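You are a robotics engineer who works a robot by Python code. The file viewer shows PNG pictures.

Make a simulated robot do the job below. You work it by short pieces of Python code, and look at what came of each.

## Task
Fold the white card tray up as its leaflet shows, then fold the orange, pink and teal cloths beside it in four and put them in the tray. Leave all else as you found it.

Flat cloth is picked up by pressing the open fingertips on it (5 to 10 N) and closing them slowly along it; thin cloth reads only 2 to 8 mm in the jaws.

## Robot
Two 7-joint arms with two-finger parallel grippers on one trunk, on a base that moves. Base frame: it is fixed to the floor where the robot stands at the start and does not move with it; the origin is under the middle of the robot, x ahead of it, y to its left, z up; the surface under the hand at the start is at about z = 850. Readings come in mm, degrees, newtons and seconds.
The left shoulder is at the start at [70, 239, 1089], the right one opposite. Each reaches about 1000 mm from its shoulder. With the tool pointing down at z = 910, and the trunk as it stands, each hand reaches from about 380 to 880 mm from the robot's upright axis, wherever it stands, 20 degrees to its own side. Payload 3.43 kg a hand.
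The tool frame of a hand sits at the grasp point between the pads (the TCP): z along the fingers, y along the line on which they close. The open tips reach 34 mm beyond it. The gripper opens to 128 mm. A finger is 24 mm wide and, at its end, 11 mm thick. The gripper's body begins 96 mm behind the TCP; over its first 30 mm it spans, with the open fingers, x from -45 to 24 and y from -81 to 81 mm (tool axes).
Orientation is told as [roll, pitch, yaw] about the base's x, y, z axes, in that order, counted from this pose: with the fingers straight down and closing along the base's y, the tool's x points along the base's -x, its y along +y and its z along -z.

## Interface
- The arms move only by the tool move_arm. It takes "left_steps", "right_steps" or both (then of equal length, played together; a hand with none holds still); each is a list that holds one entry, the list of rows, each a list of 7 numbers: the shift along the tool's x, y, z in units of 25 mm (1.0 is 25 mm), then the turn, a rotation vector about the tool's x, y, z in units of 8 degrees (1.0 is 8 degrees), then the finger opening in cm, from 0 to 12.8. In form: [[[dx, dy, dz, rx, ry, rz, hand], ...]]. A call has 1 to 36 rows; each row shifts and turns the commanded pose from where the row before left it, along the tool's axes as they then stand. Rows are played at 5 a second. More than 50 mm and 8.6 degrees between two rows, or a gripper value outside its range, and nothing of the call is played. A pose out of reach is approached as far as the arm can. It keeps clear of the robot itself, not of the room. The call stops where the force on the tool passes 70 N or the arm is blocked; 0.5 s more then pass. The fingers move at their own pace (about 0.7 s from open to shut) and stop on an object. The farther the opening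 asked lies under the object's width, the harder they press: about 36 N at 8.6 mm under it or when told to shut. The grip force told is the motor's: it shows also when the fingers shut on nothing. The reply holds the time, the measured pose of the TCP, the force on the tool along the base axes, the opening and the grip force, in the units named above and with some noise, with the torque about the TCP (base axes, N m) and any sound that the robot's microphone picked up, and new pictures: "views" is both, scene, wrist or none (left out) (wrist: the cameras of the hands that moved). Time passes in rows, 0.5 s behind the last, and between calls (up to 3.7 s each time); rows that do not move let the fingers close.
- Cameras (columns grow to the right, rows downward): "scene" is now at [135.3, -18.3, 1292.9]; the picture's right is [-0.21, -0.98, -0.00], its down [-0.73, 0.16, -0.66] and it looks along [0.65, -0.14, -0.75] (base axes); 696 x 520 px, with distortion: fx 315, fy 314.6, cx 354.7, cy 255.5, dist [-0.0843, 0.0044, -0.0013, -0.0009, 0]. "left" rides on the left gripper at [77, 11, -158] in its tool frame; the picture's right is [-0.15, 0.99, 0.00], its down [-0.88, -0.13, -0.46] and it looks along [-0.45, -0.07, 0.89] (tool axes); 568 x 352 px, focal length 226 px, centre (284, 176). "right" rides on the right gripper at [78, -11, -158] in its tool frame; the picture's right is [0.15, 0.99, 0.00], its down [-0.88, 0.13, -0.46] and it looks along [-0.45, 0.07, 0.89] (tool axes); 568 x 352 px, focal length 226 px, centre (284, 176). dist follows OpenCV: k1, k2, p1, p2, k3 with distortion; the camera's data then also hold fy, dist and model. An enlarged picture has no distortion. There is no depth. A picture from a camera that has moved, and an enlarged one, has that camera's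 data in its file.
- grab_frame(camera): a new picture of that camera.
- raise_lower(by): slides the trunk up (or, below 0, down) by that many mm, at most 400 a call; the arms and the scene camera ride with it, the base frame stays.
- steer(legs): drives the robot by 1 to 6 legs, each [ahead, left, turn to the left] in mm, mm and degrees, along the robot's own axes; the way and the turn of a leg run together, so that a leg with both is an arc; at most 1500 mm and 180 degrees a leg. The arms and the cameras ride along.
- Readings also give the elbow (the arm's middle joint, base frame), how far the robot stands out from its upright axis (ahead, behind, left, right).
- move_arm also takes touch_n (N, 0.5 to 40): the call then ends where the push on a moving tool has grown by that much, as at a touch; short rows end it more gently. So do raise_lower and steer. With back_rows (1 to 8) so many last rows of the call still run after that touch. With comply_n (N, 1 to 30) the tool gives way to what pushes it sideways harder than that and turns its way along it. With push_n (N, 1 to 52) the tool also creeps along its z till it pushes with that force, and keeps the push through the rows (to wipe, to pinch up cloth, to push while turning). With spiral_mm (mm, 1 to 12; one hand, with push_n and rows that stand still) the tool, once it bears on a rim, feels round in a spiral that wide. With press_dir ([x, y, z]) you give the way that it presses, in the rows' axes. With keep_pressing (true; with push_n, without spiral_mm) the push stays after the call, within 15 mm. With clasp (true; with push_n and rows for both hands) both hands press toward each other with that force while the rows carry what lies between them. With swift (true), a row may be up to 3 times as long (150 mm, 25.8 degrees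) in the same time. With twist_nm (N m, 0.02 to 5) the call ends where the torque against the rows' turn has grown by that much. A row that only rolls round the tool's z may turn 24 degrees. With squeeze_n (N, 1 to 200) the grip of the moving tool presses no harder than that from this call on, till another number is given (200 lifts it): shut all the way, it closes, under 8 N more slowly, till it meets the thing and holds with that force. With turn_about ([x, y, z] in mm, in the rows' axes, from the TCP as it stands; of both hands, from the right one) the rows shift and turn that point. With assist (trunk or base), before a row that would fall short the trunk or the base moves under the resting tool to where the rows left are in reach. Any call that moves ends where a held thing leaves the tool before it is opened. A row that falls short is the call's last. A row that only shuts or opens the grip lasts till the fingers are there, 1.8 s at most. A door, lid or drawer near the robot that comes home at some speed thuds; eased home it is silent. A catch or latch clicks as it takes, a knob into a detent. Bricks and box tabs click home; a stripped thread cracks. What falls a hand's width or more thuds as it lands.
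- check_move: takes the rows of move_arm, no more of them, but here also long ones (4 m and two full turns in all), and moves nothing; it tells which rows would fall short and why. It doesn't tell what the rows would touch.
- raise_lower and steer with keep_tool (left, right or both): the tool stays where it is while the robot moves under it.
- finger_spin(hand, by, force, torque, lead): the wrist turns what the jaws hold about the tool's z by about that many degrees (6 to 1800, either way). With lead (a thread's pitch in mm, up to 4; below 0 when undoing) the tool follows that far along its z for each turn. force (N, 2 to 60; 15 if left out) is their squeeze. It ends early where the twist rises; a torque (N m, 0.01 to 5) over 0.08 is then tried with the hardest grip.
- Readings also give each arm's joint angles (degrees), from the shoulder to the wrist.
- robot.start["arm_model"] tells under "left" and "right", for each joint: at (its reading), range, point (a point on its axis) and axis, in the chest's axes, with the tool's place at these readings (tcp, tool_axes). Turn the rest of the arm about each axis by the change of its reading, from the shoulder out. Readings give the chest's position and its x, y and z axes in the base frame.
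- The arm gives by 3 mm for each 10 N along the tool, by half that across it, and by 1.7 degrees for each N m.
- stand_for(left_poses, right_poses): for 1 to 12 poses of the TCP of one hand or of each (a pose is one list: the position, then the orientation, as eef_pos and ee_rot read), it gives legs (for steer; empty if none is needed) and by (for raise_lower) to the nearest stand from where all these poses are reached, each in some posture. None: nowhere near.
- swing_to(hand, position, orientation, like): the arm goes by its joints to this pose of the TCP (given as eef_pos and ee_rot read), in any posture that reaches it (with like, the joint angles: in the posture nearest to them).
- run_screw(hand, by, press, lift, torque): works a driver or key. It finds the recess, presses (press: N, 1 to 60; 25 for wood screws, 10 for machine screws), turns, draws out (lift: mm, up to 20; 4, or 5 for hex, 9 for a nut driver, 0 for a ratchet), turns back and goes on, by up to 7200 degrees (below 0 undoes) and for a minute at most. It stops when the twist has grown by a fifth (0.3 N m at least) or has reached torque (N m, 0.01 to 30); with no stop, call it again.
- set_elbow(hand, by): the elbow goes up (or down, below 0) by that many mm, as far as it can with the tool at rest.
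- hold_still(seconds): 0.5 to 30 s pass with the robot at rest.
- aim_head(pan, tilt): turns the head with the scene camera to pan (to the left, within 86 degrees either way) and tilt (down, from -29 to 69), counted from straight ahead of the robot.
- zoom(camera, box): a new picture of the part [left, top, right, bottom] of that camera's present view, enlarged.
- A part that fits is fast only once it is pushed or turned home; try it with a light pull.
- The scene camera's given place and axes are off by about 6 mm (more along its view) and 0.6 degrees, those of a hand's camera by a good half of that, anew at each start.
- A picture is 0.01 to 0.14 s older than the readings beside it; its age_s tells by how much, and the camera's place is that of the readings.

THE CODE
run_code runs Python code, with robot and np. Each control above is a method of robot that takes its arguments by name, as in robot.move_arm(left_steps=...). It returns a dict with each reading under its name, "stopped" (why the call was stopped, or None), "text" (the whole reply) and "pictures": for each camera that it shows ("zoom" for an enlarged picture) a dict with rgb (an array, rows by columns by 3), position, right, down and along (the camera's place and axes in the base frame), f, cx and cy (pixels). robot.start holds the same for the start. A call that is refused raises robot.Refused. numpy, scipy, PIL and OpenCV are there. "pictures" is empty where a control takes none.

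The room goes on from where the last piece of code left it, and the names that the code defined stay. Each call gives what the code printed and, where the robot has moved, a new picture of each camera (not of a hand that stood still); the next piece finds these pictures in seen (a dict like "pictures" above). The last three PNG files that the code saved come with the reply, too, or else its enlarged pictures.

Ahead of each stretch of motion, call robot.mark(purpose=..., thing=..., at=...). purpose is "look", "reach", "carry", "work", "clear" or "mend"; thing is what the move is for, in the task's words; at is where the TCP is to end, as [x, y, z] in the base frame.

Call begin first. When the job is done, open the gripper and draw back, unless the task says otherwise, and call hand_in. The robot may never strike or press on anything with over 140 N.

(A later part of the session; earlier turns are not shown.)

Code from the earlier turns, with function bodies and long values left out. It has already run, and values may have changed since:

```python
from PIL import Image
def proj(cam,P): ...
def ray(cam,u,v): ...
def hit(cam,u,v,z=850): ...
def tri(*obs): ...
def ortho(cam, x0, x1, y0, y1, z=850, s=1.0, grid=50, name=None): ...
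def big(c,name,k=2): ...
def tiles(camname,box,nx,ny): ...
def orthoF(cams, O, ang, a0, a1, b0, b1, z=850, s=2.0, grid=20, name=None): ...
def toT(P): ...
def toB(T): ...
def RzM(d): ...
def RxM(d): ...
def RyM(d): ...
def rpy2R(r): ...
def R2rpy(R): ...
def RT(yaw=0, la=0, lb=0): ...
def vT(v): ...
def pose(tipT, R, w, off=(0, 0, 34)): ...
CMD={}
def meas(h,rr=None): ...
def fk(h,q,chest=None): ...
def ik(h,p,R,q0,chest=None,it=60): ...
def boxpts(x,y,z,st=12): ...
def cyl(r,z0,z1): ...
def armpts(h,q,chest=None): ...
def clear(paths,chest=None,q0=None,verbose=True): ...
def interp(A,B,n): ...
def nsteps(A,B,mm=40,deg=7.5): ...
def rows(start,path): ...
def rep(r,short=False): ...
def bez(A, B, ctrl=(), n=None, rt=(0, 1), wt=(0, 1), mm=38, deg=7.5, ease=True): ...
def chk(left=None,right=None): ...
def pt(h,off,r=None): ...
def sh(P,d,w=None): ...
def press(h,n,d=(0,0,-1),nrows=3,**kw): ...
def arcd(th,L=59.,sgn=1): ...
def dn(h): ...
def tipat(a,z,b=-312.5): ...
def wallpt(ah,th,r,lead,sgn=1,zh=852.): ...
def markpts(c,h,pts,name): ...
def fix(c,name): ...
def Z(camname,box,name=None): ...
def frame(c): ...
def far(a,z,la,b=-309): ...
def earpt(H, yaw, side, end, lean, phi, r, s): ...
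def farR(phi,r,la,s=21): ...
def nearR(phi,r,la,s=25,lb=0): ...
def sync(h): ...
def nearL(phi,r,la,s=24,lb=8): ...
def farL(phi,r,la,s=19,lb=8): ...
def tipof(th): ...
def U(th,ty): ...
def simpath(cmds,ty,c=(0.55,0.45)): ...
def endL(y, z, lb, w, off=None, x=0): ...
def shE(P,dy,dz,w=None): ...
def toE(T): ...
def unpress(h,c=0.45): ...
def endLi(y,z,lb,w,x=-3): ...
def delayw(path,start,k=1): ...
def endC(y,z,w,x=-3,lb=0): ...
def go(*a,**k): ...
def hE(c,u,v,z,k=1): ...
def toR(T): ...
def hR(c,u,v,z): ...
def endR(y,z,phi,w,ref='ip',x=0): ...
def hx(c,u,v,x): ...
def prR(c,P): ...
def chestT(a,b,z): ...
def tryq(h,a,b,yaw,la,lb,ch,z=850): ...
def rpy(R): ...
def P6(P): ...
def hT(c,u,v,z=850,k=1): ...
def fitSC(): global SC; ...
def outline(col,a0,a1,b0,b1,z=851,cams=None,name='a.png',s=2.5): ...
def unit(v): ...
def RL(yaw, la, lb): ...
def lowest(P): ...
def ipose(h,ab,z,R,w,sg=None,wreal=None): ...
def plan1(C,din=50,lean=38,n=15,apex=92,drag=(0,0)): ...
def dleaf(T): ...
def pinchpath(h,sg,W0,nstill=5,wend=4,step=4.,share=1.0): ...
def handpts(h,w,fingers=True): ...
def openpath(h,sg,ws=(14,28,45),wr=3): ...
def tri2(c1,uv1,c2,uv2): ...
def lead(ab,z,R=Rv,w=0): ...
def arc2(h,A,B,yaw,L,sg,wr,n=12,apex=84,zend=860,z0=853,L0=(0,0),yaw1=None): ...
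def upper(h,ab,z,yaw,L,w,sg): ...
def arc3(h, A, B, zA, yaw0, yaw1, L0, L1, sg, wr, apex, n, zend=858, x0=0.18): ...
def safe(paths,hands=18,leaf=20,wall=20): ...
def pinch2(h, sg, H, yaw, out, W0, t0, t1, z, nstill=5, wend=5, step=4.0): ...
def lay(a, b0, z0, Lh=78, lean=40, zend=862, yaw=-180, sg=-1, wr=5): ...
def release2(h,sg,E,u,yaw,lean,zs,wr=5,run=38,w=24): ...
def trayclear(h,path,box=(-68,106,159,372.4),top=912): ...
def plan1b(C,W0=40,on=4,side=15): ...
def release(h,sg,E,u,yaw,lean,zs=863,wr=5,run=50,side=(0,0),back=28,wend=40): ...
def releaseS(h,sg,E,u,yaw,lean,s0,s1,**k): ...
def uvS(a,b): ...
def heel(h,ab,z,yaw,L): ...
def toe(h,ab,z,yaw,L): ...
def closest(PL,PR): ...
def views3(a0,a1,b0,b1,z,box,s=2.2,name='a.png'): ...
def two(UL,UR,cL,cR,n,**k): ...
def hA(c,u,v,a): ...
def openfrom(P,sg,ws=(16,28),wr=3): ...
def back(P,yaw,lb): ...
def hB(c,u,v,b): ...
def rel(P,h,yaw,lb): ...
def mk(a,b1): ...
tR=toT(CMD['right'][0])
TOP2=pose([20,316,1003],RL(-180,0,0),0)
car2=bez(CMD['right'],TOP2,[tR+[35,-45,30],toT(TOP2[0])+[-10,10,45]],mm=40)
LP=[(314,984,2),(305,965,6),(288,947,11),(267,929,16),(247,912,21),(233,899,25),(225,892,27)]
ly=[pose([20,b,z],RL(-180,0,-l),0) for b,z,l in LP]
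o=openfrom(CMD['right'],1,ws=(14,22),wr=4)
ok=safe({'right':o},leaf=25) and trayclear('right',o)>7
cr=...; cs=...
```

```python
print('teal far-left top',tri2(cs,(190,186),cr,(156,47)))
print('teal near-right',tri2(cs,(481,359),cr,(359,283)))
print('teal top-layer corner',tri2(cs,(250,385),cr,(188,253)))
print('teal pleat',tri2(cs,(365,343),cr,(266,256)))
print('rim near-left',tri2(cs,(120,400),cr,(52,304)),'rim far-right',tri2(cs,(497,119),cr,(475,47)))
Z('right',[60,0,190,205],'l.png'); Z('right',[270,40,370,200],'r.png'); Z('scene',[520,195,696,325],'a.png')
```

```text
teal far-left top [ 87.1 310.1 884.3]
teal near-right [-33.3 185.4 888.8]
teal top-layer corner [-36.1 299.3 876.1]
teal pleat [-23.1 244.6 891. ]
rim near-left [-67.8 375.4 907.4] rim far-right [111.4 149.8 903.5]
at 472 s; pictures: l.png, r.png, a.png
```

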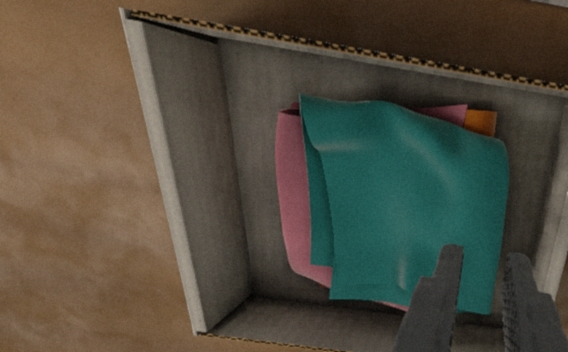

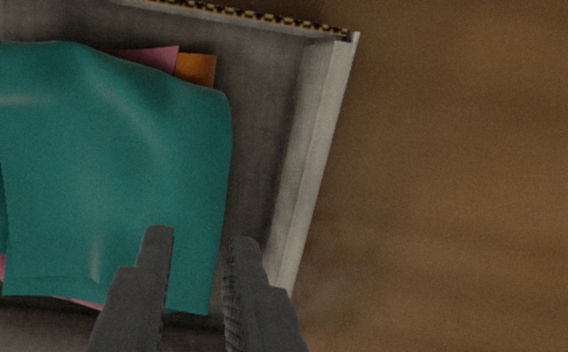

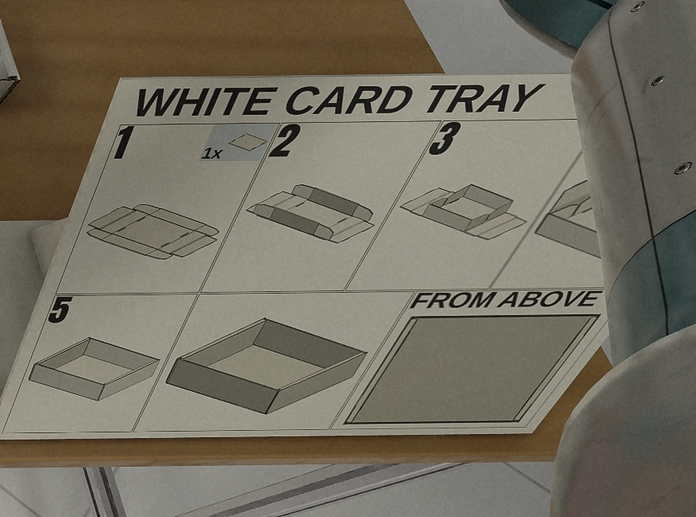

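```python
tR=toT(CMD['right'][0])
END=pose([-150,430,1060],RL(-180,0,0),80)
p=bez(CMD['right'],END,[tR+[-5,10,110]],mm=42,wt=(0.2,0.8))
pl=interp(CMD['left'],sh(CMD['left'],(0,0,0),80),len(p))
if safe({'right':p,'left':pl},leaf=30):
    robot.mark(purpose='clear',thing='white card tray with the cloths',at=END[0].tolist())
    r=go(right=p,left=pl)
    cs=Z('scene',[425,140,540,225],'a.png'); big(frame('scene'),'s.png',2)
    st=robot.start['pictures']['scene']; Image.fromarray(st['rgb']).save('b.png')
```

```text
{'left ik': (0, 12), 'left hand-leaf': (266, 12), 'left arm-leaf': (352, 12), 'left wall': (327, 0), 'left table': (114, 0), 'right ik': (0, 12), 'right hand-leaf': (110, 8), 'right arm-leaf': (112, 0), 'right wall': (34, 0), 'right table': (103, 0), 'hands': (205, 12)}
right q [  76.8   41.9  -87.2  113.1 -101.4   88.2   71. ] elbow T [-289.9  122.6 1346.9]
left q [  88.1   39.8 -122.6  125.3 -112.6   59.9    1.4] elbow T [-273.4 1116.3 1393.3]
13 rows: every row is in reach
t 475.7 stopped: None
  left tipT [-249.7  799.7  963.2] rpy [ 0.2  4.1 99.1] w 80.2 gf 0.1 F_T [-0.5  0.2 -0.2] M_T [-0.0, -0.08, 0.0] cmd-meas [-0.4  0.3  1.8]
  right tipT [-150.3  428.9 1059.5] rpy [  -0.1   -0.4 -171. ] w 79.9 gf 0.2 F_T [ 0.4 -0.2  0.3] M_T [0.03, 0.05, -0.01] cmd-meas [0.1 1.1 0.5]
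  > left joints allow a turn about the tool's z of: [180.0, -180.0]
  > right joints allow a turn about the tool's z of: [100.0, -240.0]
  > stops so far: 2, the hardest at 85 N
at 476 s; pictures: scene, right, left, a.png, s.png, b.png
```

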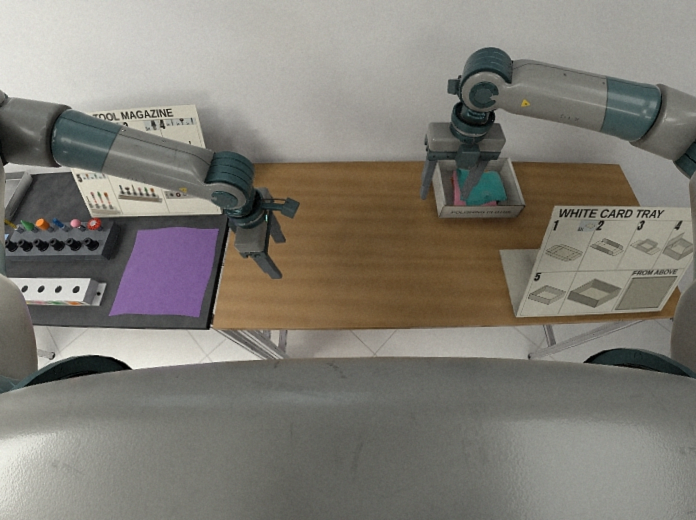

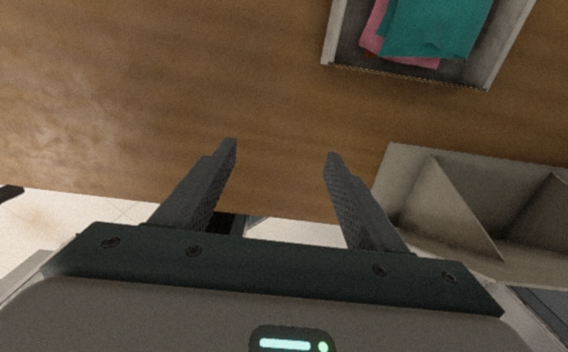

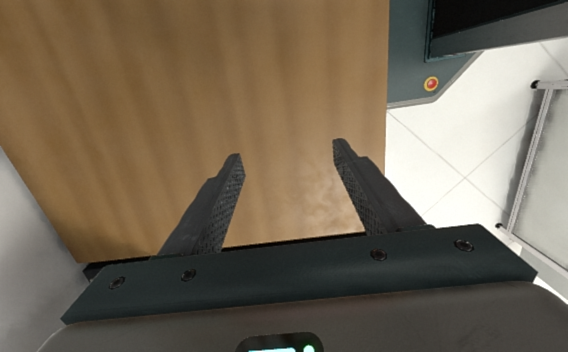

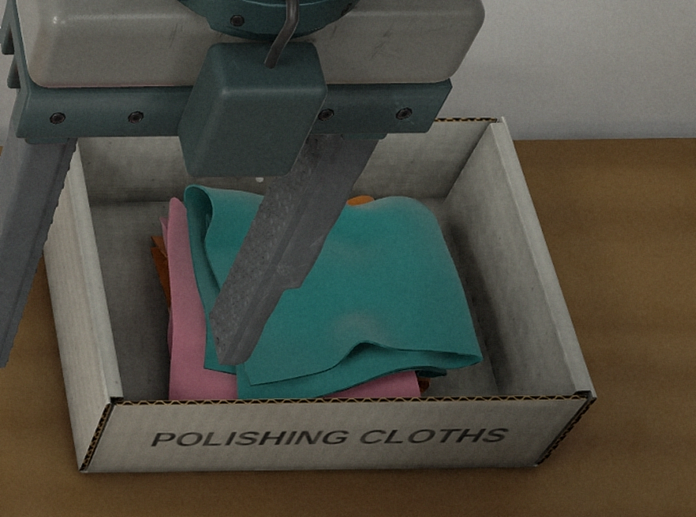

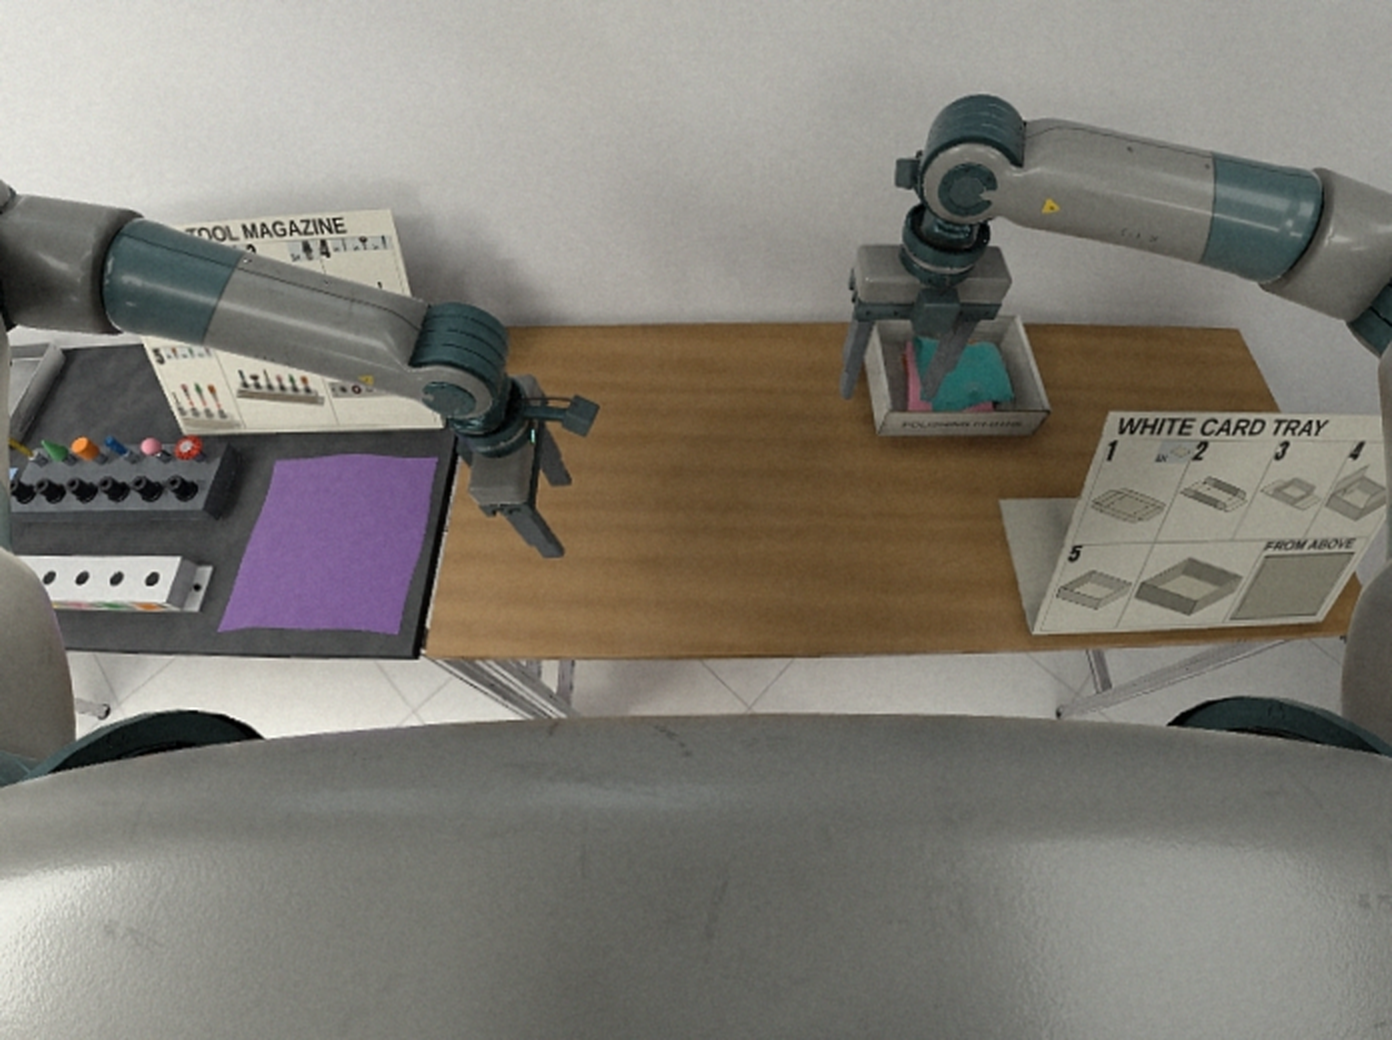

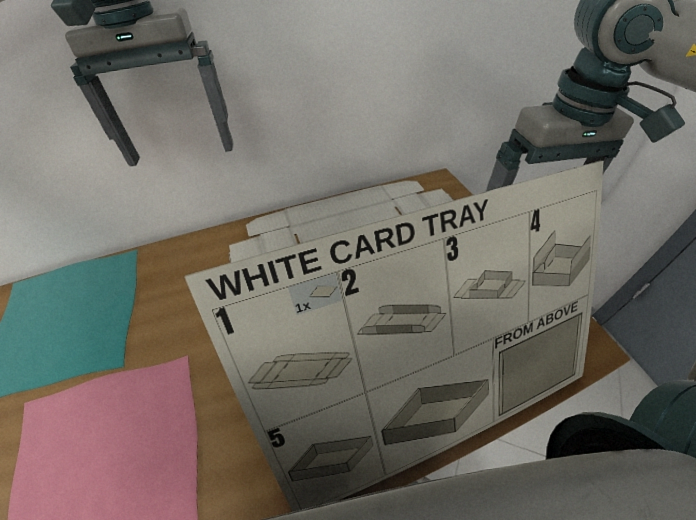

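Request:
hand_in()

```text
Handed in.
```

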